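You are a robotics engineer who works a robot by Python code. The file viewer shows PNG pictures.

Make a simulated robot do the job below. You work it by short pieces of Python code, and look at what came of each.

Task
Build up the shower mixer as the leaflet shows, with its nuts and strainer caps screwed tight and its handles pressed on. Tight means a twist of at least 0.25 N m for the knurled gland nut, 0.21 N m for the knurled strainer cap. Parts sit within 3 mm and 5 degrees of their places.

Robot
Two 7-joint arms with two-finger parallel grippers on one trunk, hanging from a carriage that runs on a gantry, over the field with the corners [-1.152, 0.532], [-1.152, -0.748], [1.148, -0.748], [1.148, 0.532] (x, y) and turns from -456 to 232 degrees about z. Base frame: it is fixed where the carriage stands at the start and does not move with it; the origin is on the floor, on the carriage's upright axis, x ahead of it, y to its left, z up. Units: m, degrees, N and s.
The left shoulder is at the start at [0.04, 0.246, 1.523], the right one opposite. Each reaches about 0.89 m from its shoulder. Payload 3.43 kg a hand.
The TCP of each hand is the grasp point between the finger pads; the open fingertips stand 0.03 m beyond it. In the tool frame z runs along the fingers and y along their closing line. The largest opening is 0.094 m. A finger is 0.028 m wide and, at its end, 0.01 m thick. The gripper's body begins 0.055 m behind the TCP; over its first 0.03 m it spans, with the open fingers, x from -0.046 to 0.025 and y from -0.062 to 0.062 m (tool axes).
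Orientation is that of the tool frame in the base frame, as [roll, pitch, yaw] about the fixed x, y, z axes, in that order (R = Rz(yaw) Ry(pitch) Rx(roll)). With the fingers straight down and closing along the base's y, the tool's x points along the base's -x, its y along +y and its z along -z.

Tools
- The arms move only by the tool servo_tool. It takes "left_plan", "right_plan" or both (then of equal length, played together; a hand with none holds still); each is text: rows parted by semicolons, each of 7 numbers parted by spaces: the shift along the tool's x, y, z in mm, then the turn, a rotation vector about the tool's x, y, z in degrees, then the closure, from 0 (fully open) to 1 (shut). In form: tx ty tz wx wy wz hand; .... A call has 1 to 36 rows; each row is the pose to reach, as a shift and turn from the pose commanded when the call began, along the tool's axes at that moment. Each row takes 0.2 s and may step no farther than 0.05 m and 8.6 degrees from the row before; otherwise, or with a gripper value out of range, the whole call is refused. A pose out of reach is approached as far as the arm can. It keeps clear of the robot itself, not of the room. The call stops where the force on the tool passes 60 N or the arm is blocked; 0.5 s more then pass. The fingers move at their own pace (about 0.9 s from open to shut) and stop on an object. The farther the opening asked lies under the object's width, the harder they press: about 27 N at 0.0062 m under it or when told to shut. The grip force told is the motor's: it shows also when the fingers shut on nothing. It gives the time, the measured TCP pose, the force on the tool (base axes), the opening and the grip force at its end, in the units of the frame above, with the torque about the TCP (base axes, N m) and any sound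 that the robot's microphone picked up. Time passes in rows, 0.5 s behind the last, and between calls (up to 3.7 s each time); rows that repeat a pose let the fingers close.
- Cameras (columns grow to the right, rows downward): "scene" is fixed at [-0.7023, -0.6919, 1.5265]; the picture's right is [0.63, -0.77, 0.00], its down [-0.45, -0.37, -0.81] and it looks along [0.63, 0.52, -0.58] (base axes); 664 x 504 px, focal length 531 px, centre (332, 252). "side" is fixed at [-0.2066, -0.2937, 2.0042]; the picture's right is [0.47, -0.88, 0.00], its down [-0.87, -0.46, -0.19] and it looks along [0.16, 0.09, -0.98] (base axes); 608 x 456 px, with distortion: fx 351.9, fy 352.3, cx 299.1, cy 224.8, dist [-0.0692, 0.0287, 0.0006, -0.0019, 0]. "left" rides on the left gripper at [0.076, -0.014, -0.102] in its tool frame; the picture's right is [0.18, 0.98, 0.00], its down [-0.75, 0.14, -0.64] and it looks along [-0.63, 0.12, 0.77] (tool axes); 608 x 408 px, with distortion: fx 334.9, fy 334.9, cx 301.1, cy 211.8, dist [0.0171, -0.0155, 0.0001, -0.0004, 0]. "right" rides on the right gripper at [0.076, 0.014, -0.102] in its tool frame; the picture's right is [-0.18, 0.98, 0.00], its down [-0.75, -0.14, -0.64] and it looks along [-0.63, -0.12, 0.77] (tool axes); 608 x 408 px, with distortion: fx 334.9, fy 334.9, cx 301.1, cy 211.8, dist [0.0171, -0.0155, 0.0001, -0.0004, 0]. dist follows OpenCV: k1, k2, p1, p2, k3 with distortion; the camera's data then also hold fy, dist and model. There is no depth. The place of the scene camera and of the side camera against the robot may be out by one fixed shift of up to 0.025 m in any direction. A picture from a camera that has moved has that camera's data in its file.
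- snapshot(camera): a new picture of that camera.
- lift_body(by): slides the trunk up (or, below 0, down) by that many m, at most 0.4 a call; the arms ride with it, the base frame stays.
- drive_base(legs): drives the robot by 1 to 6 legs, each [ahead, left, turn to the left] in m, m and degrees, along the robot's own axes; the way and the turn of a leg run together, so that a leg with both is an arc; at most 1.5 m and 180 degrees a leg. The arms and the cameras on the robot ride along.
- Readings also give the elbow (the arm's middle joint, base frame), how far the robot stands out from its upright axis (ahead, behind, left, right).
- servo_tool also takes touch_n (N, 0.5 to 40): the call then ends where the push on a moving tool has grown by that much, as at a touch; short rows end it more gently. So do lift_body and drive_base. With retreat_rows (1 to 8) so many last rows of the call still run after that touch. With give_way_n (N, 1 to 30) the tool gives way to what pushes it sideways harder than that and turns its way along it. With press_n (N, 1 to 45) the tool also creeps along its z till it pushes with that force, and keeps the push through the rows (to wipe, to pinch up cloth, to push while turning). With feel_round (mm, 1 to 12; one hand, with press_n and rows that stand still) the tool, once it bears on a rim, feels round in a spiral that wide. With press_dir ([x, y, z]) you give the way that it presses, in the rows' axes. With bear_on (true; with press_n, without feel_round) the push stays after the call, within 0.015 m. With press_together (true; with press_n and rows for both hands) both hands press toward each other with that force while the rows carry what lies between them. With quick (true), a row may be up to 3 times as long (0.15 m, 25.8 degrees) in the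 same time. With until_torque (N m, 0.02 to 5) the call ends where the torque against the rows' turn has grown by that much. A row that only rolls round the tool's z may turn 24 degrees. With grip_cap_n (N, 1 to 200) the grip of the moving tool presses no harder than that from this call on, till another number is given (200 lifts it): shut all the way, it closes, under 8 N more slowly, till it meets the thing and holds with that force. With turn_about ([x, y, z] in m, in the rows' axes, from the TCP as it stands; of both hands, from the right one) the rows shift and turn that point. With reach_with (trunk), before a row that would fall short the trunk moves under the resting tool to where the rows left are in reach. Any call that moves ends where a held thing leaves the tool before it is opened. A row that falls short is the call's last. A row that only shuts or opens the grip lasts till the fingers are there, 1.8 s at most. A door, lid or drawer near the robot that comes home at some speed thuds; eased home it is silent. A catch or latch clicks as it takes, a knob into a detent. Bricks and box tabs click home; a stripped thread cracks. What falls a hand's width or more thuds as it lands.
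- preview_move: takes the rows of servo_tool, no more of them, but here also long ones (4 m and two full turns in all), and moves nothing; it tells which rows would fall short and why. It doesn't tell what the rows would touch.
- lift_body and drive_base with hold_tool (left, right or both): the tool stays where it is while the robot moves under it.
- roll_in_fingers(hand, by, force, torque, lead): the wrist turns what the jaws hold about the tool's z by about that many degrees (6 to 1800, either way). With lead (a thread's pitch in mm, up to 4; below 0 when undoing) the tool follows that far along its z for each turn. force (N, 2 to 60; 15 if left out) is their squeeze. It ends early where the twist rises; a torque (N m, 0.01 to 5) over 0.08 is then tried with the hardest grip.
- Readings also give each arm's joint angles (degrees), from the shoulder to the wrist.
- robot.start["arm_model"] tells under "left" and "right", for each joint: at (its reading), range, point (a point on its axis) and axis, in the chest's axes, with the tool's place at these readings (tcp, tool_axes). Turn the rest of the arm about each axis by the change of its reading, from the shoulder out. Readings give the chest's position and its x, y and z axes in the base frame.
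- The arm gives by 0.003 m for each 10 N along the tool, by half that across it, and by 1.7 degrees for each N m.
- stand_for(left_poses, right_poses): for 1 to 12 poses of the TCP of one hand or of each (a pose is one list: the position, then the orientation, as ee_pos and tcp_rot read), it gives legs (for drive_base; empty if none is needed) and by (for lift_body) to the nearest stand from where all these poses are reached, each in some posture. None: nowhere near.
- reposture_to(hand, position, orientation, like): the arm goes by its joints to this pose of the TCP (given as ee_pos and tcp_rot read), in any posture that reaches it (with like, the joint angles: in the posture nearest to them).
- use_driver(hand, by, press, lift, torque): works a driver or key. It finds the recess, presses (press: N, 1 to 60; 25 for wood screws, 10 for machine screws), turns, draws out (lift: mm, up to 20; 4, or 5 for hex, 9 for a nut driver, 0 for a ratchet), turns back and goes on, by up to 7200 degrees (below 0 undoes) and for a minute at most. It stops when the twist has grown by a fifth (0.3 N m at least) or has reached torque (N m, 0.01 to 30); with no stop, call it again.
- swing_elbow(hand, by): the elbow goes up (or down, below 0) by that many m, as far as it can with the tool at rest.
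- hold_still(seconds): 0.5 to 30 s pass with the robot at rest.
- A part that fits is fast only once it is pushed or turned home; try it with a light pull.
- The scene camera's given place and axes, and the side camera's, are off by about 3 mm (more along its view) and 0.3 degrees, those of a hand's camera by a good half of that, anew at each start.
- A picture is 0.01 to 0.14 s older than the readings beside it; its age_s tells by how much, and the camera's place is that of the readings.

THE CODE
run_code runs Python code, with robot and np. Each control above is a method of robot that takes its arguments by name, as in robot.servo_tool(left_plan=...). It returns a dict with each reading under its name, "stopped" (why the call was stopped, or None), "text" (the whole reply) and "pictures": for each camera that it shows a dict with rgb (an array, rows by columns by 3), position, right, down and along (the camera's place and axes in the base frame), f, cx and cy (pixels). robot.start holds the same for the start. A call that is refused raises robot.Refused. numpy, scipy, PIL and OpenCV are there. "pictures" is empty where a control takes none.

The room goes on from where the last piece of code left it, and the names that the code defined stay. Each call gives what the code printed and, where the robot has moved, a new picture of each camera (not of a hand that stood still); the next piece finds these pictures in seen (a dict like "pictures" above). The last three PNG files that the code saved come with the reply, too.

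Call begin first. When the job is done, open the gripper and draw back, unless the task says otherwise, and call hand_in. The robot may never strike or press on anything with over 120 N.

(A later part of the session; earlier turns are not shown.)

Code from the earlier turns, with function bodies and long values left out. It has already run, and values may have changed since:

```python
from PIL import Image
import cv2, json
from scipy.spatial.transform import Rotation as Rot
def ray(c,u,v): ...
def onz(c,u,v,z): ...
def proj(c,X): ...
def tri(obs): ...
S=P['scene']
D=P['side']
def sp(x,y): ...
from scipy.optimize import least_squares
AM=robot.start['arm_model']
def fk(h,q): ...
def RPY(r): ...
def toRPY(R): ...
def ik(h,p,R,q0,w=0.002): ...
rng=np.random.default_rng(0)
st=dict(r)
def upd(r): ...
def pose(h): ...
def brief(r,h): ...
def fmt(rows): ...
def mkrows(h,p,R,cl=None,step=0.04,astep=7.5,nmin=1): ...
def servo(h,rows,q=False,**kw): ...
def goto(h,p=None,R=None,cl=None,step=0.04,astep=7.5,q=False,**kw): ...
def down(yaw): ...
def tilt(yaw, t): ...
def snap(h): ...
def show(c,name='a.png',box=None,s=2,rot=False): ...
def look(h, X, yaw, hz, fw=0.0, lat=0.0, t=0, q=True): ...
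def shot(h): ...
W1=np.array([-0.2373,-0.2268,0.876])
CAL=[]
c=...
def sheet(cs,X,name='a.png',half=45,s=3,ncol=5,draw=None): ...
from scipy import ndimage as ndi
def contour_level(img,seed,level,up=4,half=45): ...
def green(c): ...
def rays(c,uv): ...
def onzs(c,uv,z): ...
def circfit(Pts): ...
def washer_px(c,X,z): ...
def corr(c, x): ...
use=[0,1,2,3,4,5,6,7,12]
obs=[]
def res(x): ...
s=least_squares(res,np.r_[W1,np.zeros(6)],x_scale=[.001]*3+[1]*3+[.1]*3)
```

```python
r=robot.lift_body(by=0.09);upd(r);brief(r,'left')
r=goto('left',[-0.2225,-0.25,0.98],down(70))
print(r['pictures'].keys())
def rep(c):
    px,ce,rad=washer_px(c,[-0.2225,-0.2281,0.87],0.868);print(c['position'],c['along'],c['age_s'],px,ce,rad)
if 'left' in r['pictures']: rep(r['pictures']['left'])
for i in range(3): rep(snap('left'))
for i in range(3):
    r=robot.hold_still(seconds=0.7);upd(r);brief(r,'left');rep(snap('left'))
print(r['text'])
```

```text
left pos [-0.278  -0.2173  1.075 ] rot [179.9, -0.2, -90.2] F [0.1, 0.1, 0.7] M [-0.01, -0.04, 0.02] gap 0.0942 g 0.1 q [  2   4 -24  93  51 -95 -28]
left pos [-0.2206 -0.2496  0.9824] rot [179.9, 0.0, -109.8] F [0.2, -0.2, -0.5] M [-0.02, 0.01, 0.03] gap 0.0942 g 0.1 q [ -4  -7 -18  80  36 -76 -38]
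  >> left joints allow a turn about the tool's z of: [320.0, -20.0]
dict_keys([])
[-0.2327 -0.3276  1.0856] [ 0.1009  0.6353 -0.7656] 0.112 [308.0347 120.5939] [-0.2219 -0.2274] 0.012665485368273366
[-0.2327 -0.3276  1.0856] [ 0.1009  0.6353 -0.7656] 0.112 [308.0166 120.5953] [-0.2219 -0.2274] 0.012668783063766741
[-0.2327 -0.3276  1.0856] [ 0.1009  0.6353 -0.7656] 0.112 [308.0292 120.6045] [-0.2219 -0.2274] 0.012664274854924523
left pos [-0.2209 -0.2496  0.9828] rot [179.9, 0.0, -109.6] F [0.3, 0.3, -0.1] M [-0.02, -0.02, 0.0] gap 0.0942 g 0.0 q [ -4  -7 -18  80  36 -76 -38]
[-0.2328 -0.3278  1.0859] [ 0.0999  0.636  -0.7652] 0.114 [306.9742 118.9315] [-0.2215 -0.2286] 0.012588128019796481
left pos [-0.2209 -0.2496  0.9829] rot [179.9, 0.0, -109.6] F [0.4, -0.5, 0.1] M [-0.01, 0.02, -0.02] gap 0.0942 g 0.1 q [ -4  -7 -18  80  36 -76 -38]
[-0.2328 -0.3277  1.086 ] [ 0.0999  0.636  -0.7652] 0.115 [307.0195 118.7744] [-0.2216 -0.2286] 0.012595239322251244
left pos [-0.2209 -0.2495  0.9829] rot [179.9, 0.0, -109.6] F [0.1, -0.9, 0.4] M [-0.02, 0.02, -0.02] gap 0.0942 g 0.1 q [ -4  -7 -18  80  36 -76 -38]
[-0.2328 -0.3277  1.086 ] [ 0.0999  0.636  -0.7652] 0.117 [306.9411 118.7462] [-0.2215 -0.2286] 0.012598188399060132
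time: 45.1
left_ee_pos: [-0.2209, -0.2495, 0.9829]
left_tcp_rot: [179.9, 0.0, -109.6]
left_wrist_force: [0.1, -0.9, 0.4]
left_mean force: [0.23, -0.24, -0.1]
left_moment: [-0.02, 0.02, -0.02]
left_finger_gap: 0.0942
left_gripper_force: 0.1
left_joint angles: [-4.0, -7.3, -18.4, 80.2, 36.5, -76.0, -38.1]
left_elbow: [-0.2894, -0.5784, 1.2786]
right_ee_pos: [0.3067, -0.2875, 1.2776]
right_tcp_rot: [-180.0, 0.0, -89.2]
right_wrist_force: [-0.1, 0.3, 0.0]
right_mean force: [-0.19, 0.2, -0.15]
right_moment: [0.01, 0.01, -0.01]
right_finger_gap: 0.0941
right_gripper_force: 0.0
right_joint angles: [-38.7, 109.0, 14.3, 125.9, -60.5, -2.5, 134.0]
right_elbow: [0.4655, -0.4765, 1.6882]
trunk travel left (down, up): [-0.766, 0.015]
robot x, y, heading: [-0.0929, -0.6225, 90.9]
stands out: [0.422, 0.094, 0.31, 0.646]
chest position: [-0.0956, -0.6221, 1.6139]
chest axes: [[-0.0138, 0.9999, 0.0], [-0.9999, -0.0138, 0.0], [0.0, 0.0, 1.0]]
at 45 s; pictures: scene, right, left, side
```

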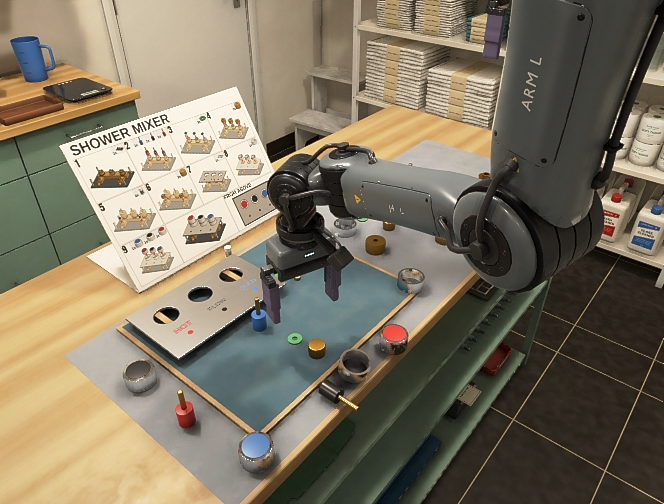

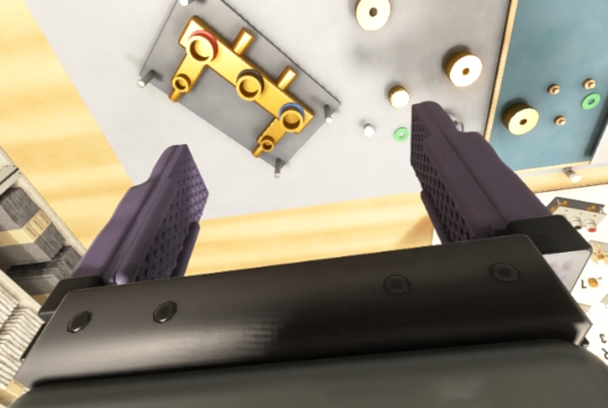

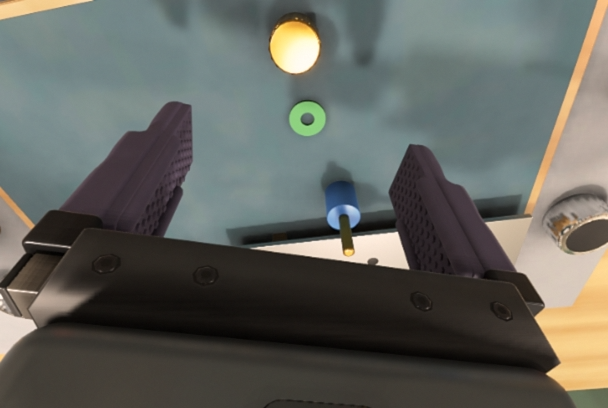

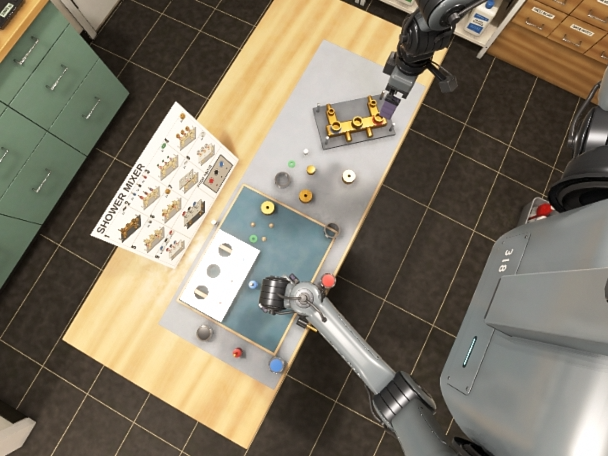

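```python
def settle(t=0.8):
    return upd(robot.hold_still(seconds=t))
def perr(h,p,R):
    p0,R0=pose(h);return np.linalg.norm(np.array(p)-p0),np.degrees(np.linalg.norm(Rot.from_matrix(R0.T@R).as_rotvec()))
def mv(h,p=None,R=None,cl=None,step=0.035,astep=7.5,fix=0,q=True,**kw):
    if p is None: p=pose(h)[0]
    if R is None: R=pose(h)[1]
    r=goto(h,p,R,cl,step,astep,q=True,**kw)
    if r.get('stopped'): raise RuntimeError('stopped: '+str(r['stopped']))
    settle()
    e=perr(h,p,R)
    if e[0]>0.006 or e[1]>2:
        brief(r,h);raise RuntimeError('short %s'%(e,))
    for i in range(fix):
        e=perr(h,p,R)
        if e[0]<0.00025 and e[1]<0.2: break
        goto(h,p,R,cl,q=True);settle(0.6)
    if not q: brief(st,h)
def look(h,X,yaw,hz,fw=0.0,lat=0.0,t=0,q=True,**kw):
    a=np.radians(yaw);f=np.array([np.cos(a),np.sin(a),0]);l=np.array([-f[1],f[0],0])
    mv(h,np.array(X,float)-f*fw+l*lat+[0,0,hz],tilt(yaw,t),q=q,**kw)
    return shot(h)
W1=np.array([-0.2225,-0.2281,0.868])
CAL=[]
for yaw,hz,fw,lat,t in [(90,.11,0.0,0,0),(90,.11,.06,0.0,0),(135,.11,0.0,-.03,0),(180,.11,0.03,0,0),(225,.12,0.0,0.02,0),(260,.11,0.0,0.0,0),(180,.16,0,0,0),(90,.11,-0.01,0.04,0),(90,.11,0.03,0,15),(45,.11,0.0,0.03,0),(0,.11,0.02,0,0),(-45,.12,0.0,-0.03,0),(0,.16,0.0,0,0),(60,.11,0.0,0,0)]:
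    try:
        c=look('left',W1,yaw,hz,fw,lat,t)
    except RuntimeError as e:
        print(e);break
    CAL.append(c)
    print(yaw,proj(c,W1),np.round(st['left_joint angles']),st['left_tcp_rot'],c['tR'].T@(c['position']-c['tp']))
sheet(CAL,W1)
```

```text
90 [301.9517  92.8156] [  0. -12. -13.  74.  42. -73. -28.] [180.0, 0.0, -90.4] [ 0.0758 -0.0155 -0.1023]
90 [286.0218 166.2661] [ -9. -10. -17.  84.  45. -73. -29.] [-179.9, 0.1, -89.8] [ 0.0748 -0.0146 -0.1032]
135 [348.7839  99.9334] [  4.  -8. -18.  70.  27. -76.  37.] [179.7, -0.3, -45.1] [ 0.0757 -0.0148 -0.104 ]
left pos [-0.1957 -0.2187  0.9789] rot [-179.8, -0.1, -17.0] F [-0.7, 0.0, -0.6] M [0.03, -0.01, 0.01] gap 0.0942 g 0.1 q [  2 -11 -17  71  37 -73  55]
  STOPPED: stopped in row 6 (left hand): the arm was blocked (upper arm on the robot's body); the commanded pose is now the measured one
  >> left joints allow a turn about the tool's z of: [360.0, 0.0] | the left upper arm leant on something, up to 25 N | stops so far: 1 | stopped in row 6 (left hand): the arm was blocked (upper arm on the robot's body); the commanded pose is now the measured one
stopped: stopped in row 6 (left hand): the arm was blocked (upper arm on the robot's body); the commanded pose is now the measured one
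at 53 s; pictures: scene, left, side, a.png
```

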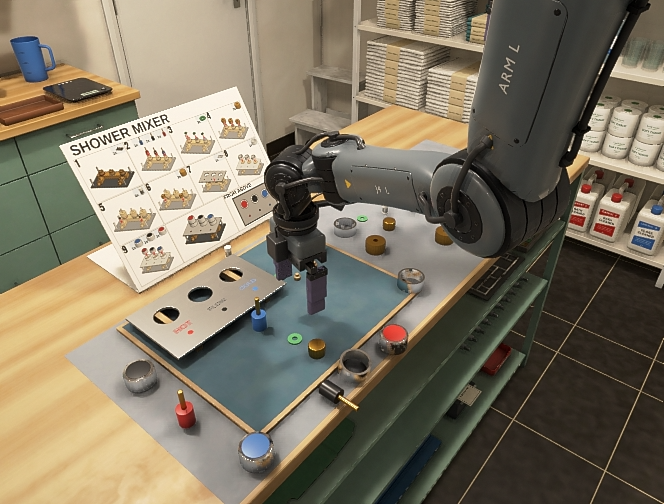

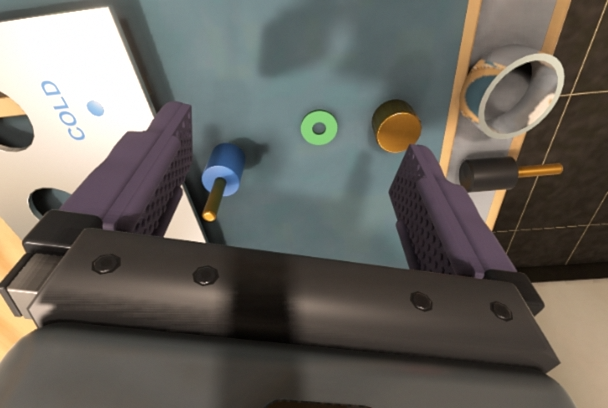

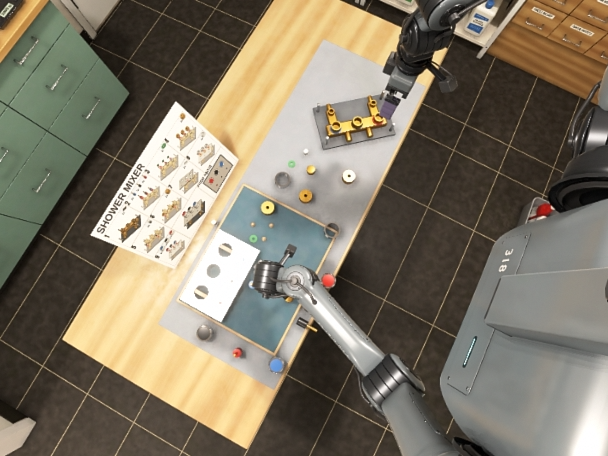

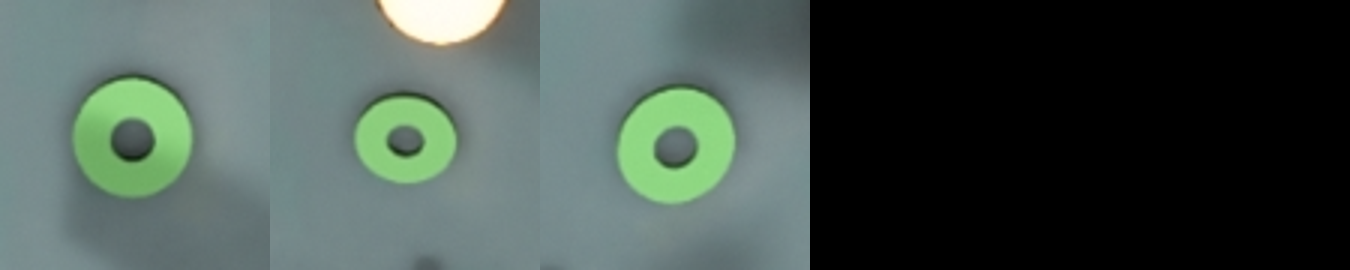

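```python
def family(h,p,R,j2s=range(0,125,10)):
    rg=np.array(AM[h]['range']);out=[]
    for j2 in j2s:
        found=[]
        for k in range(6):
            q0=rng.uniform(rg[:,0],rg[:,1]);idx=[0,2,3,4,5,6]
            def f(x):
                q=np.insert(x,1,j2);P_,R_,_=fk(h,q)
                return np.r_[(P_-p)*10,Rot.from_matrix(R_.T@R).as_rotvec()*2]
            s=least_squares(f,q0[idx],bounds=(rg[idx,0],rg[idx,1]),max_nfev=60)
            q=np.insert(s.x,1,j2)
            if s.cost<1e-6 and not any(np.abs(q-a).max()<3 for a in found): found.append(q)
        out+=found
    return out
for p in [(0.40,0.24,-0.60),(0.42,0.2,-0.52)]:
    print(p)
    for q in family('left',np.array(p),down(0),range(0,70,10)): print(q.round(0),fk('left',q)[2][3])
```

```text
(0.4, 0.24, -0.6)
[ -5.   0.  -1.  88.   1. -84.   0.] [ 0.0442  0.2456 -0.3402]
[  2.  10.  -2.  82. -58. -78.  59.] [ 0.083   0.3038 -0.3325]
[  9.  20. -16.  79. -70. -67.  83.] [ 0.1172  0.3538 -0.3134]
[ 17.  30. -37.  79. -70. -53.  99.] [ 0.1547  0.3994 -0.2813]
[  74.   30. -134.   86.  -37.  -11.  146.] [ 0.3265  0.3962 -0.1055]
(0.42, 0.2, -0.52)
[ -2.   0.  -6.  98.  -2. -96.   8.] [ 0.0601  0.2427 -0.3396]
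at 53 s; pictures: none, as the robot has not moved
```

```python
for p in [(0.40,0.15,-0.60),(0.40,0.15,-0.52),(0.3,0.15,-0.6),(0.3,0.25,-0.6),(0.3,0.25,-0.5),(0.4,0.3,-0.5)]:
    print(p)
    for q in family('left',np.array(p),down(-120),range(15,75,12)): print('  ',q.round(0),fk('left',q)[2][3])
```

```text
(0.4, 0.15, -0.6)
   [ 13.  15. -28.  77. -68. -69. -28.] [ 0.1433  0.3197 -0.3157]
   [  76.   15. -139.   84.  -37.   -8.   41.] [ 0.3569  0.3141 -0.1035]
   [ 35.  27. -67.  77. -67. -43.   1.] [ 0.2296  0.3743 -0.2517]
(0.4, 0.15, -0.52)
   [  90.   15. -144.   98.  -37.   -6.   50.] [ 0.3722  0.3162 -0.0228]
   [  77.   27. -120.   96.  -55.  -15.   37.] [ 0.3418  0.376  -0.0884]
(0.3, 0.15, -0.6)
   [  76.   15. -145.   99.  -33.  -21.   50.] [ 0.3561  0.3167 -0.1043]
   [ -7.  15. -21.  95. -62. -77. -36.] [ 0.0314  0.323  -0.3313]
   [  64.   27. -125.   98.  -46.  -28.   37.] [ 0.3145  0.3771 -0.1525]
(0.3, 0.25, -0.6)
   [ -7.  27. -16.  96. -70. -65. -31.] [ 0.0322  0.3921 -0.3072]
   [  3.  39. -37.  97. -67. -54. -16.] [ 0.0809  0.4449 -0.2731]
(0.3, 0.25, -0.5)
   [ -17.   15.  -19.  118.   51. -100. -148.] [-0.0304  0.324  -0.3236]
   [  91.   39. -145.  119.  -39.  -22.   38.] [ 0.3147  0.4457 -0.0214]
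   [  74.   51. -120.  118.  -54.  -28.   30.] [ 0.2603  0.4925 -0.0808]
   [ 24.  51. -55. 114. -83. -42.  18.] [ 0.15    0.4933 -0.2064]
(0.4, 0.3, -0.5)
   [   2.   15.  -17.   98.   70. -106. -172.] [ 0.0811  0.3249 -0.3284]
   [  95.   39. -147.  103.  -37.   -7.   29.] [ 0.3152  0.4461 -0.0031]
   [ 38.  51. -61.  97. -78. -31.   4.] [ 0.1959  0.4922 -0.1758]
   [  76.   51. -116.  101.  -55.  -15.   17.] [ 0.2646  0.4918 -0.0705]
at 53 s; pictures: none, as the robot has not moved
```

```python
def chest(): return np.array(st['chest position']),np.array(st['chest axes']).T
def toW(p): c,R=chest();return c+R@np.array(p)
def toC(p): c,R=chest();return R.T@(np.array(p)-c)
mv('left',[-0.30,-0.22,1.0],q=False)
mv('left',[-0.33,-0.2,1.12],q=False)
p=toW([0.42,0.2,-0.48]);R=down(90-120)
q,e=ik('left',toC(p),chest()[1].T@R,[77,35,-120,96,-55,-15,30]);print(q,e,p)
r=robot.reposture_to(hand='left',position=list(p),orientation=list(toRPY(R)),like=[80,38,-120,100,-55,-13,30]);upd(r);brief(r,'left')
```

```text
left pos [-0.3001 -0.2195  0.9989] rot [-179.8, -0.1, -17.0] F [0.3, -0.1, -0.2] M [-0.02, -0.03, 0.02] gap 0.0942 g 0.0 q [ -1  -6  -7  82  33 -80  47]
  >> stops so far: 1
left pos [-0.3308 -0.2     1.1206] rot [-179.8, -0.1, -17.0] F [0.4, 0.4, -0.3] M [-0.01, 0.03, 0.0] gap 0.0942 g 0.0 q [   2    7  -16  100   38 -102   51]
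  >> stops so far: 1
[  75.5378   37.6795 -110.0811   98.917   -62.8467  -15.6039   28.7153] 0.00011125356785332346 [-0.3011 -0.2054  1.133 ]
left pos [-0.2996 -0.2041  1.133 ] rot [179.9, -0.1, 150.2] F [0.2, -0.6, -0.6] M [0.0, 0.0, -0.02] gap 0.0942 g 0.1 q [  81   36 -118  100  -58  -13   32]
  >> stops so far: 1
at 62 s; pictures: scene, left, side
```

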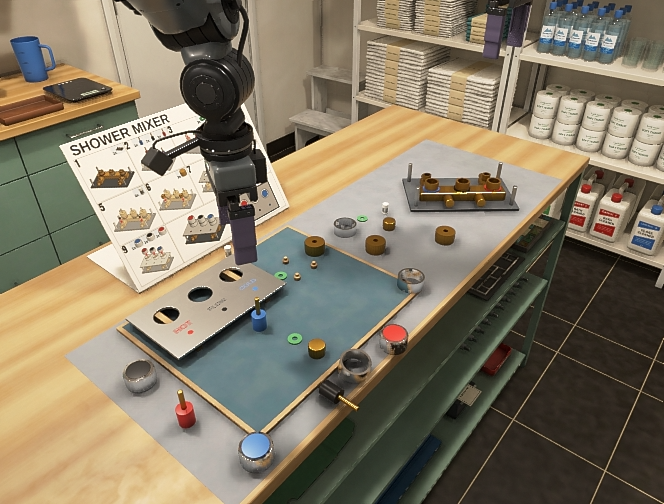

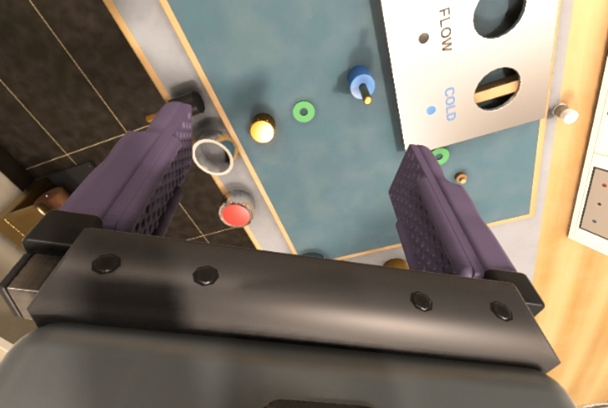

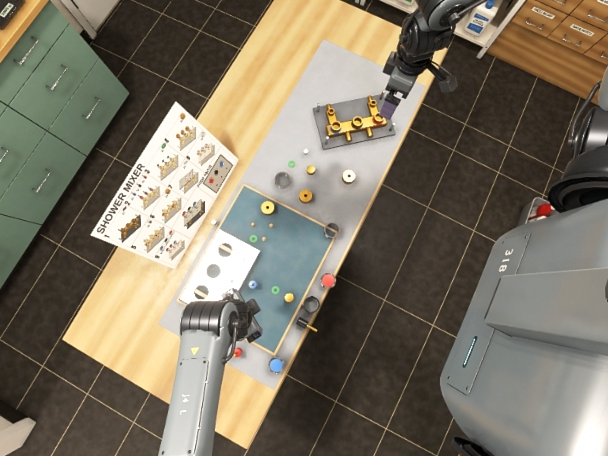

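```python
r=robot.lift_body(by=-0.13);upd(r);settle();brief(st,'left')
CAL=[]
for yaw,hz,fw,lat,t in [(-30,.11,0.0,0,0),(-30,.11,.05,0.0,0),(15,.11,0.0,-.03,0),(60,.11,0.03,0,0),(80,.16,0.0,0.0,0),(0,.11,0.0,0.03,10),(-75,.15,0,0,0),(-120,.11,-0.01,0.03,0),(-165,.11,0.03,0,0),(-205,.11,0.0,-0.03,0),(-165,.16,0.0,0,0),(-120,.11,0.03,0.0,12),(-75,.11,0.0,0,0)]:
    try:
        c=look('left',W1,yaw,hz,fw,lat,t)
    except RuntimeError as e:
        print(e);break
    CAL.append(c)
    print(yaw,proj(c,W1),np.round(st['left_joint angles']),st['left_tcp_rot'],c['tR'].T@(c['position']-c['tp']))
    if st['left_joint angles'][1]<5: break
sheet(CAL,W1)
```

```text
left pos [-0.3005 -0.2048  1.0027] rot [-179.9, 0.0, 150.3] F [0.4, 0.1, 0.5] M [0.01, -0.03, -0.02] gap 0.0942 g 0.1 q [  81   36 -118  100  -58  -13   32]
  >> stops so far: 1
-30 [300.9567  90.9371] [  76.   25. -116.   97.  -59.  -17.   39.] [179.9, 0.0, 149.6] [ 0.076  -0.0149 -0.1029]
-30 [289.3804 159.3254] [  77.   29. -118.   94.  -57.  -14.   33.] [180.0, -0.2, 150.3] [ 0.0761 -0.0149 -0.1029]
15 [349.5766  99.547 ] [  69.   27. -109.  101.  -65.  -23.   86.] [-180.0, 0.1, -165.2] [ 0.0774 -0.0154 -0.105 ]
60 [294.3288 131.5094] [  65.   32. -103.  101.  -68.  -25.  126.] [-179.9, 0.0, -119.9] [ 0.076  -0.0139 -0.1023]
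80 [300.7906  66.2406] [  71.   30. -100.  102.  -74.  -20.  150.] [179.9, -0.1, -100.2] [ 0.0761 -0.0149 -0.1045]
0 [253.58    47.2918] [  74.   31. -113.   94.  -50.  -11.   59.] [180.0, 10.2, -179.8] [ 0.0762 -0.0139 -0.1035]
-75 [302.5731  71.5959] [  87.   23. -124.  103.  -56.  -11.    2.] [-179.8, -0.1, 104.9] [ 0.0755 -0.0144 -0.1015]
-120 [251.2672  63.2696] [  82.   18. -126.  101.  -53.  -14.  -41.] [179.7, 0.0, 60.1] [ 0.0762 -0.014  -0.104 ]
-165 [293.4559 132.0993] [  82.   16. -125.   95.  -53.  -11.  -88.] [-179.8, 0.3, 15.1] [ 0.0764 -0.0149 -0.103 ]
-205 [346.6988  99.3936] [  83.   18. -126.   92.  -51.   -8. -132.] [179.8, -0.2, -25.0] [ 0.0774 -0.0147 -0.1023]
-165 [301.516   69.2722] [  83.   26. -118.  104.  -61.  -13.  -90.] [-179.9, -0.4, 14.6] [ 0.0763 -0.0134 -0.1027]
-120 [299.8944  94.526 ] [  74.   14. -112.   78.  -72.   -4.  -55.] [-180.0, 11.9, 60.1] [ 0.0769 -0.0149 -0.1037]
-75 [299.2208  91.4385] [  68.   27. -105.   95.  -66.  -22.  -10.] [-179.7, -0.3, 104.9] [ 0.0754 -0.0153 -0.1023]
at 97 s; pictures: scene, right, left, side, a.png
```

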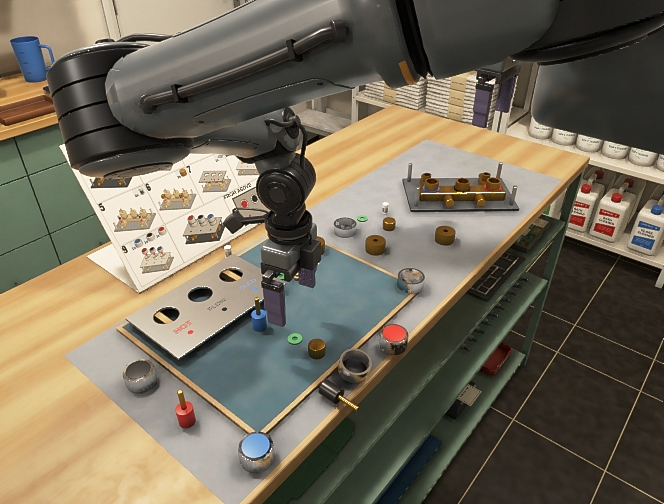

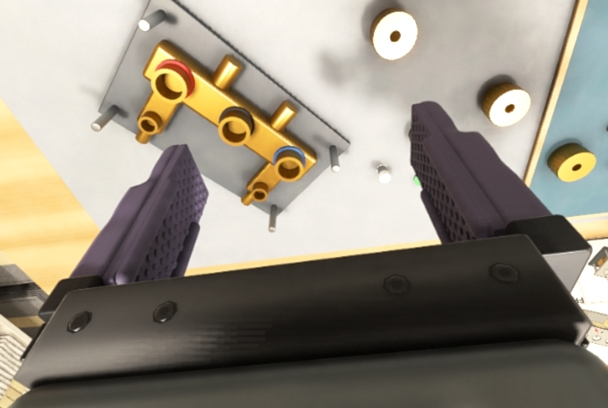

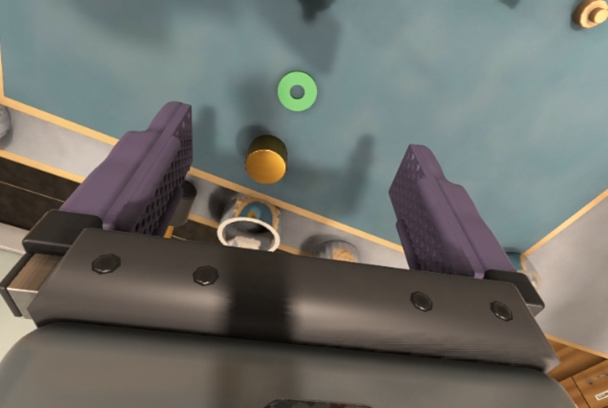

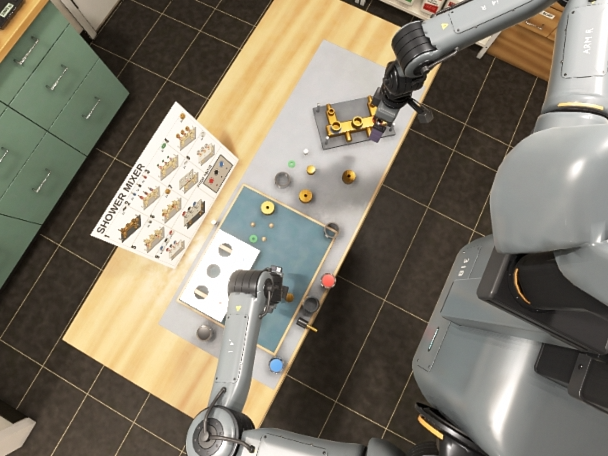

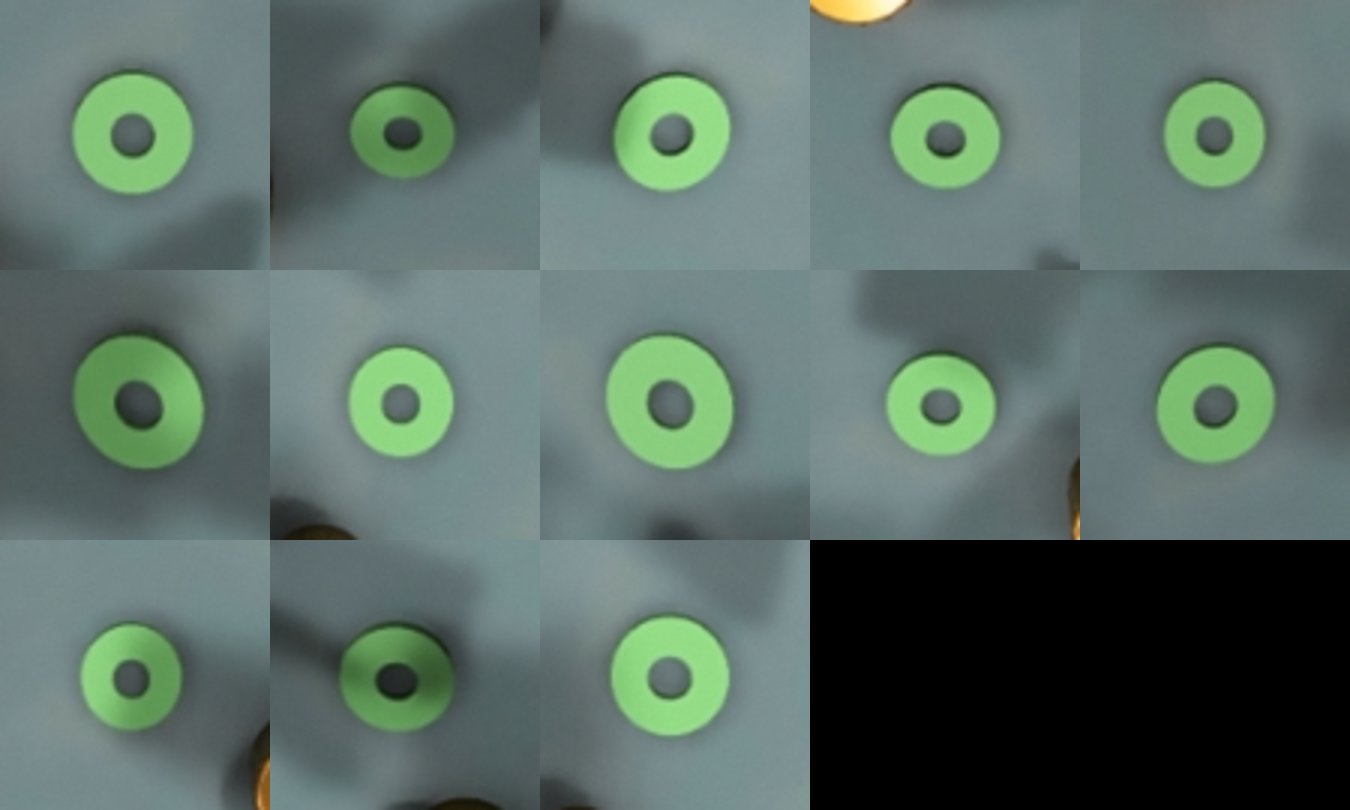

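```python
def washer_px(c,X,z):
    sd=proj(c,X);u,v=sd.astype(int)
    a=c['rgb'].astype(np.float32)
    gg=np.minimum(a[...,1]-a[...,2],a[...,1]-a[...,0])
    loc=ndi.maximum_filter(ndi.gaussian_filter(gg,0.7),7)
    top=np.percentile(gg[max(v-45,0):v+45,max(u-45,0):u+45],96)
    n=gg/np.maximum(loc,top*0.5)
    k=contour_level(n,sd,0.55)[0]
    ce,rad=circfit(onzs(c,k,z))
    return proj(c,[*ce,z]),ce,rad
obs=[]
for c in CAL:
    px,ce,rad=washer_px(c,W1,0.868);obs.append(px);print(px,ce,rad)
def camT(c): # camera rotation in tool axes, from this picture
    return c['tR'].T@np.array([c['right'],c['down'],c['along']]).T
Cm=Rot.from_matrix([camT(c) for c in CAL]).mean().as_matrix();tm=np.mean([c['tR'].T@(c['position']-c['tp']) for c in CAL],0)
print(Cm,tm,[np.degrees(Rot.from_matrix(camT(c)@Cm.T).as_rotvec()).round(2) for c in CAL])
def fromtcp(c):
    d=dict(c);M=c['tR']@Cm;d['right'],d['down'],d['along']=M.T;d['position']=c['tp']+c['tR']@tm;return d
for name,cs in [('cam',CAL),('tcp',[fromtcp(c) for c in CAL])]:
    def res(x):
        return np.r_[np.concatenate([proj(corr(c,x[3:]),x[:3])-o for c,o in zip(cs,obs)]),x[3:6]/1.5*0.3,x[6:9]/0.17*0.3]
    s=least_squares(res,np.r_[W1,np.zeros(6)],x_scale=[.001]*3+[1]*3+[.1]*3);print(name,s.x,s.fun[:-6].std(),s.fun[:-6].round(1))
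```

```text
[298.7641  89.6928] [-0.2237 -0.2291] 0.012628243963168178
[287.7255 157.9377] [-0.224  -0.2288] 0.012611168722553717
[347.5444  98.5049] [-0.2225 -0.2297] 0.012640069149235014
[293.7347 131.9824] [-0.222  -0.2279] 0.012607419536727298
[299.4312  65.8485] [-0.2215 -0.2284] 0.012578502075874031
[253.8381  46.6198] [-0.2229 -0.228 ] 0.012622639416740893
[300.1799  70.049 ] [-0.2245 -0.2279] 0.012569197343518301
[248.9634  62.2822] [-0.2236 -0.2271] 0.012640459275169921
[291.1618 131.9877] [-0.2231 -0.2266] 0.012592841299349103
[345.6135  99.0153] [-0.2221 -0.2275] 0.012569023933755712
[299.2486  69.7102] [-0.2235 -0.2267] 0.012561964382087586
[295.7495  95.4634] [-0.2253 -0.2279] 0.012605550276599806
[296.84    91.4292] [-0.2239 -0.2288] 0.012609582100896266
[[ 0.1838 -0.7537 -0.631 ]
 [ 0.983   0.1412  0.1176]
 [ 0.0004 -0.6419  0.7668]] [ 0.0763 -0.0146 -0.1031] [array([ 0.02,  0.1 , -0.19]), array([-0.03, -0.08,  0.11]), array([ 0.14, -0.05,  0.06]), array([-0.04, -0.19,  0.08]), array([-0.07,  0.01, -0.04]), array([-0.11,  0.02,  0.07]), array([-0.07,  0.09, -0.05]), array([ 0.06, -0.05,  0.05]), array([0.04, 0.26, 0.02]), array([ 0.06,  0.03, -0.01]), array([ 0.04, -0.  ,  0.04]), array([ 0.11, -0.07, -0.05]), array([-0.17, -0.08, -0.09])]
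cam [-0.2231 -0.2279  0.8707  0.2481 -0.2469 -3.3911 -0.2644 -0.0222 -0.2337] 0.6330079998729498 [ 0.5 -0.1 -0.1  0.1  0.8  0.1 -0.3 -1.   0.4  0.3 -1.5  0.2  0.1  0.6 -0.2  0.5  0.   0.2 -0.9  0.9  0.  -0.2  1.4 -0.6  0.  -1.1]
tcp [-0.2232 -0.2279  0.872  -0.1889 -1.1385 -1.9864 -0.4489 -0.1559 -0.4423] 0.6694045580163983 [ 0.4 -0.8 -1.2  1.   0.2 -0.5  0.7  0.6  0.6  0.7 -0.1  0.2  0.5  0.1 -0.6  1.3 -0.7 -1.1 -0.4 -0.9  1.  -0.2  0.2 -0.4 -0.4  0.2]
at 97 s; pictures: none, as the robot has not moved
```

```python
CM={'left':(Cm,tm)};CX={'left':np.zeros(6)}
def blend(c):
    Cm,tm=CM[c['h']]
    M1=np.array([c['right'],c['down'],c['along']]).T;M2=c['tR']@Cm
    M=Rot.from_matrix([M1,M2]).mean().as_matrix();pos=(np.array(c['position'])+c['tp']+c['tR']@tm)/2
    d=dict(c);d['right'],d['down'],d['along']=M.T;d['position']=pos;d['tR']=M@Cm.T;d['tp']=pos-d['tR']@tm
    return d
cs=[blend(c) for c in CAL]
def res(x):
    return np.r_[np.concatenate([proj(corr(c,x[3:]),x[:3])-o for c,o in zip(cs,obs)]),x[3:6]/1.5*0.45,x[6:9]/0.17*0.45]
s=least_squares(res,np.r_[W1,np.zeros(6)],x_scale=[.001]*3+[1]*3+[.1]*3);print(s.x,s.fun[:-6].std(),s.fun[:-6].round(1))
print(np.sqrt(np.diag(np.linalg.inv(s.jac.T@s.jac)))*0.45)
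CX['left']=s.x[3:]
rawshot=shot
def shot(h):
    c=rawshot(h);d=corr(blend(c),CX[h]) if h in CM else c
    d['raw']=c;return d
rawshot=None
def rawshot(h):
    r=robot.snapshot(camera=h);c=dict(r['pictures'][h]);c['tp'],c['tR']=pose(h);c['h']=h;return c
show(CAL[0],'a.png',box=(100,60,520,260),s=3.5)
c=corr(cs[0],CX['left'])
for p in [(.014,.047,.03),(-.014,.047,.03),(.014,-.047,.03),(-.014,-.047,.03),(0,0,0),(0,0,.03)]:
    print(p,proj(c,c['tp']+c['tR']@np.array(p)))
```

```text
[-0.2231 -0.2279  0.8708 -0.0089  0.0568 -2.0764 -0.2153 -0.0753 -0.2041] 0.5105853569111095 [ 0.4 -0.4 -0.5  0.6  0.5 -0.2  0.2 -0.1  0.5  0.5 -0.9  0.1  0.4  0.4 -0.5  0.9 -0.3 -0.4 -0.7 -0.   0.6 -0.2  0.8 -0.6 -0.2 -0.4]
[0.0001 0.0001 0.001  0.5839 0.5735 0.9886 0.1343 0.132  0.1275]
(0.014, 0.047, 0.03) [408.9129 141.7153]
(-0.014, 0.047, 0.03) [387.0269 191.1565]
(0.014, -0.047, 0.03) [194.6384 103.6406]
(-0.014, -0.047, 0.03) [195.5225 161.1064]
(0, 0, 0) [300.1698 190.6758]
(0, 0, 0.03) [300.1072 151.6894]
at 97 s; pictures: a.png
```

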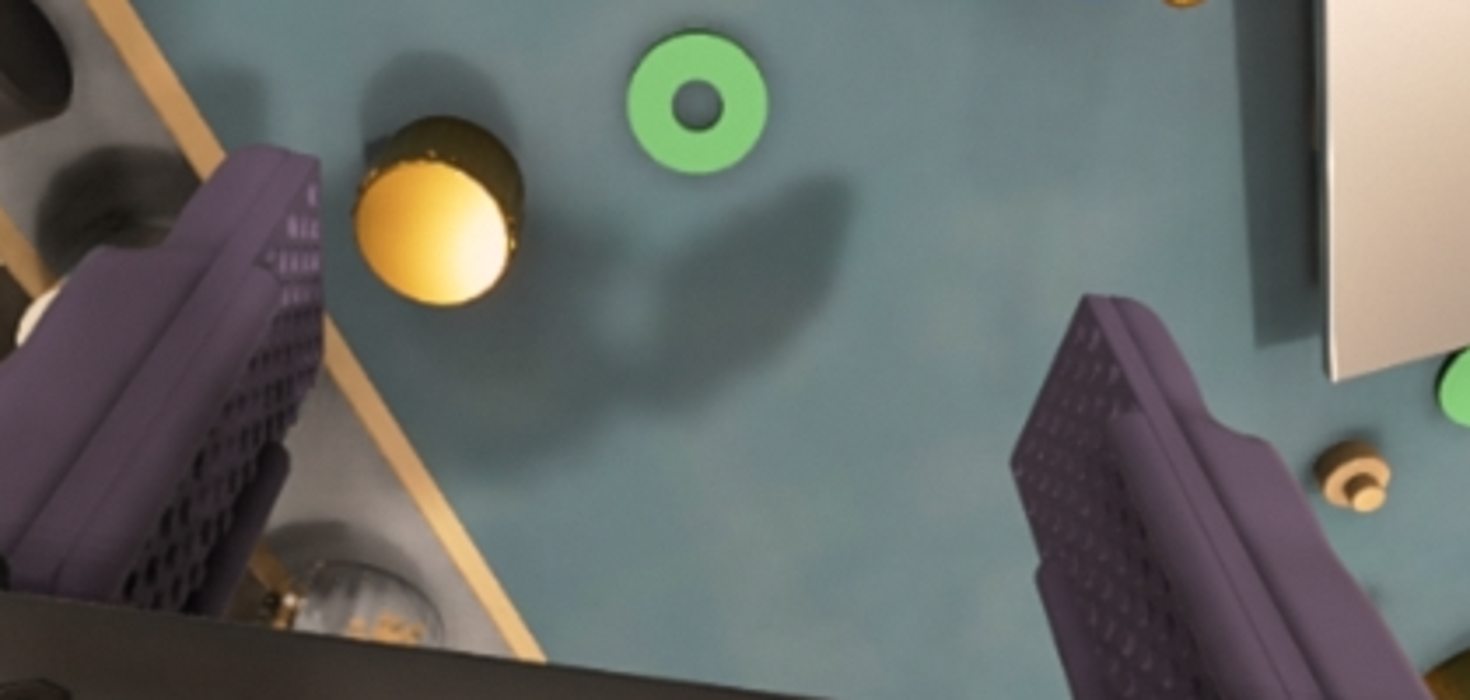

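```python
mv('left',[-0.27,-0.24,1.0],down(-30))
r=robot.lift_body(by=0.12);upd(r);settle()
p=toW([0.40,-0.27,-0.42]);R=down(90+120)
q,e=ik('right',toC(p),chest()[1].T@R,[90,45,-125,110,-55,-15,30]);print(q,e,p)
r=robot.reposture_to(hand='right',position=list(p),orientation=list(toRPY(R)),like=[90,48,-125,110,-55,-13,30]);upd(r);brief(r,'right');print(st['stands out'],st['right_elbow'])
```

```text
[  84.7216   51.6068 -112.787   111.1134  -65.7408  -12.4753   28.2633] 0.0001290831536349188 [ 0.1686 -0.2183  1.184 ]
right pos [ 0.1691 -0.2188  1.1834] rot [179.9, 0.0, 29.9] F [0.1, -0.3, -0.6] M [0.0, 0.01, 0.02] gap 0.0941 g 0.1 q [  89   50 -120  111  -61  -11   30]
  >> stops so far: 1
[0.478, 0.094, 0.498, 0.567] [0.3888, -0.3351, 1.5899]
at 108 s; pictures: scene, right, left, side
```

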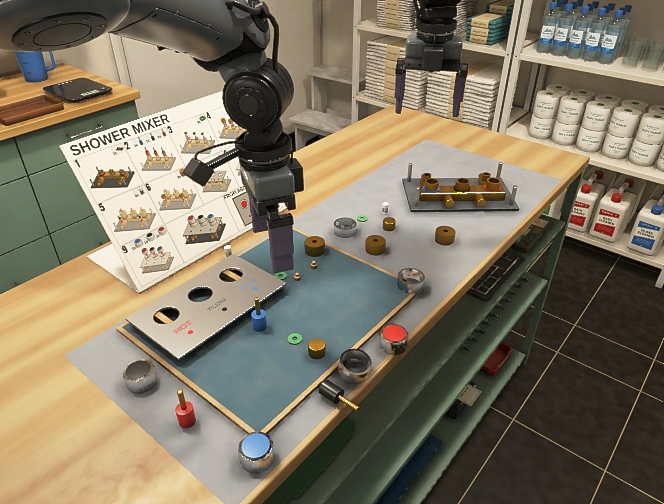

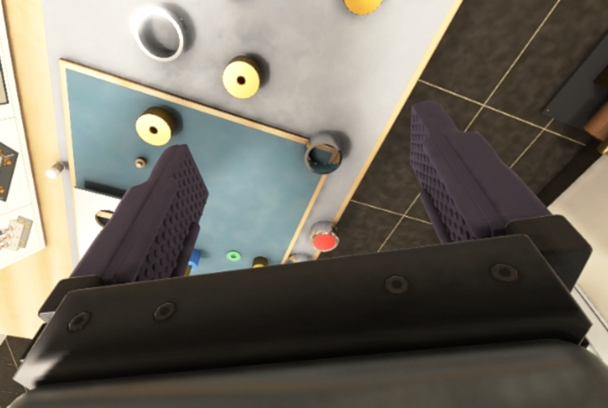

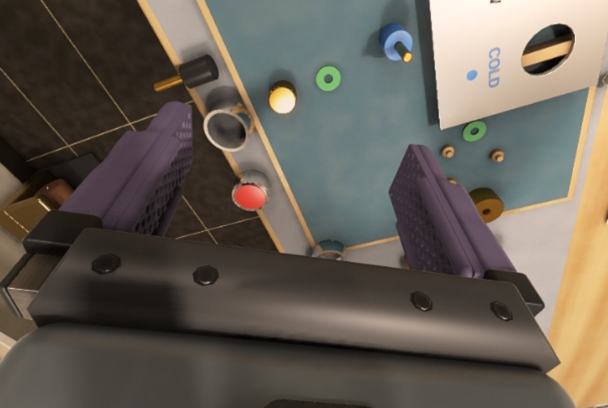

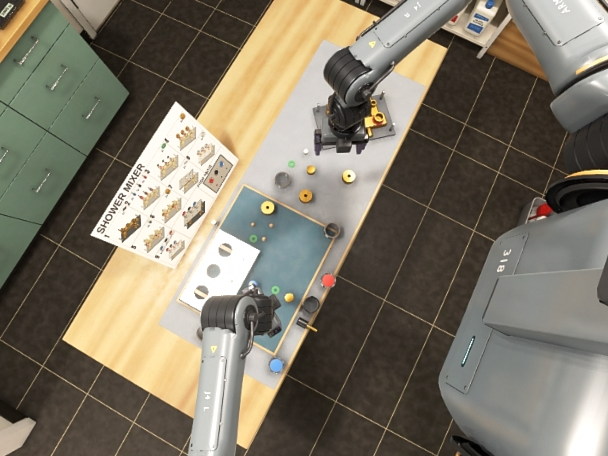

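```python
print('shelf foot',onz(S,552,232,0),onz(S,664,268,0),onz(D,478,55,0),'cab',onz(D,560,95,0),onz(D,608,260,0), 'table end',onz(S,589,157,.865))
def drive_to(x,y,hd=None):
    X,Y,H=st['robot x, y, heading']
    if hd is None: hd=H
    legs=[];a=np.radians(H);dx,dy=x-X,y-Y
    l=[dx*np.cos(a)+dy*np.sin(a),-dx*np.sin(a)+dy*np.cos(a),0]
    if np.hypot(dx,dy)>0.01: legs.append(l)
    if abs(hd-H)>1.5: legs.append([0,0,hd-H])
    if not legs: return
    r=robot.drive_base(legs=legs);upd(r)
    if r.get('stopped'): print(r['text']);raise RuntimeError('drive stopped')
    settle(1.2);print('at',st['robot x, y, heading'])
mv('right',pose('right')[0]+[0,-0.02,0.04],q=False)
r=robot.lift_body(by=-0.08);upd(r);settle()
```

```text
shelf foot [ 1.8146 -0.1141  0.    ] [ 1.8453 -0.6404  0.    ] [ 1.6891 -0.633   0.    ] cab [ 1.6809 -1.221   0.    ] [ 0.797  -1.8397  0.    ] table end [ 0.8389 -0.3784  0.865 ]
right pos [ 0.1691 -0.237   1.222 ] rot [179.9, 0.0, 29.8] F [-0.1, -0.3, -0.6] M [0.02, -0.03, -0.02] gap 0.0941 g 0.0 q [  93   53 -118  119  -67  -10   34]
  >> stops so far: 1
at 112 s; pictures: scene, right, left, side
```

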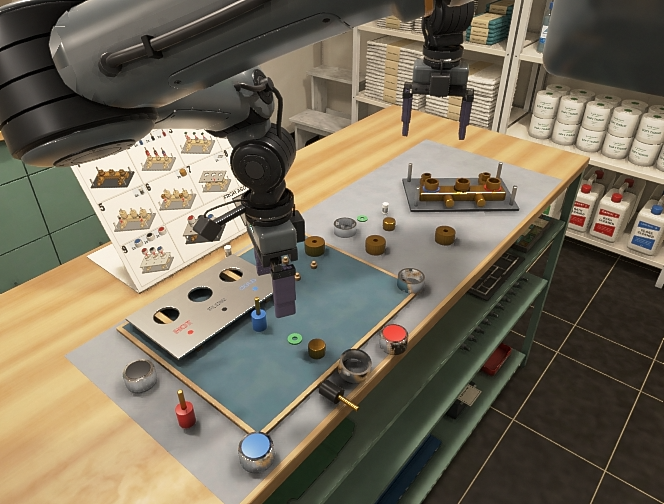

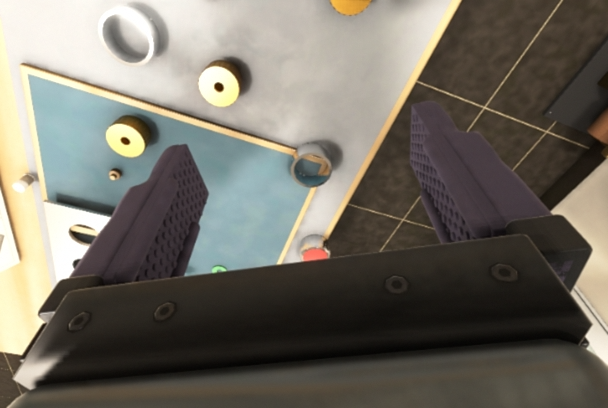

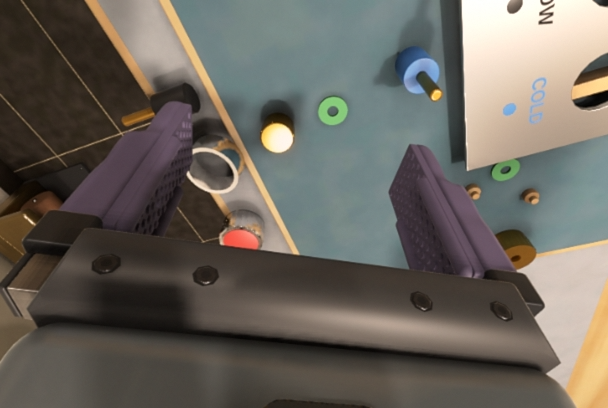

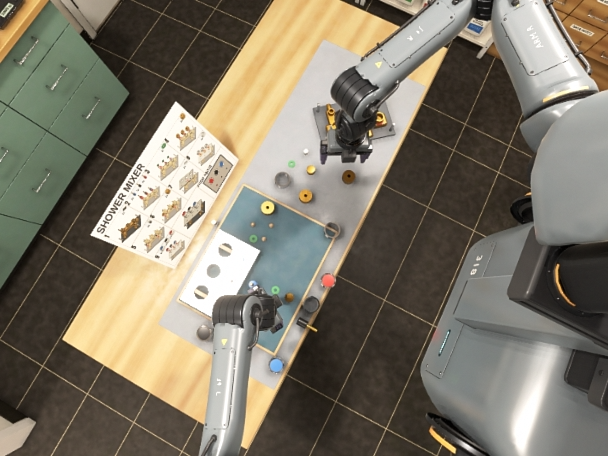

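```python
drive_to(0.55,-0.61)
r=robot.lift_body(by=-0.04);upd(r);settle()
B=np.array([0.39,-0.205,0.92])
BV=[]
for yaw,hz,fw in [(40,.11,0.0),(-50,.10,0.0),(-140,.10,0.0)]:
    c=look('left',B,yaw,hz,fw,q=False);BV.append(c);show(c,'%s.png'%'abc'[len(BV)-1],box=(0,0,608,260),s=2.5)
```

```text
at [0.5473, -0.6145, 90.8]
left pos [ 0.3894 -0.2059  1.0283] rot [179.9, 0.1, -139.9] F [0.1, -0.6, 0.6] M [0.01, -0.01, 0.0] gap 0.0942 g 0.1 q [ 70  33 -99 101 -73 -20 105]
  >> stops so far: 1
left pos [ 0.3902 -0.2039  1.0219] rot [180.0, 0.1, 129.9] F [0.1, 0.1, -0.1] M [0.0, 0.02, 0.06] gap 0.0942 g 0.1 q [  78   30 -112  101  -64  -15   18]
  >> stops so far: 1
left pos [ 0.3895 -0.2048  1.0186] rot [-179.9, 0.1, 39.8] F [0.0, 0.6, 0.0] M [0.01, 0.01, 0.03] gap 0.0942 g 0.0 q [  86   26 -125  102  -55  -10  -67]
  >> stops so far: 1
at 129 s; pictures: scene, right, left, side, a.png, b.png, c.png
```

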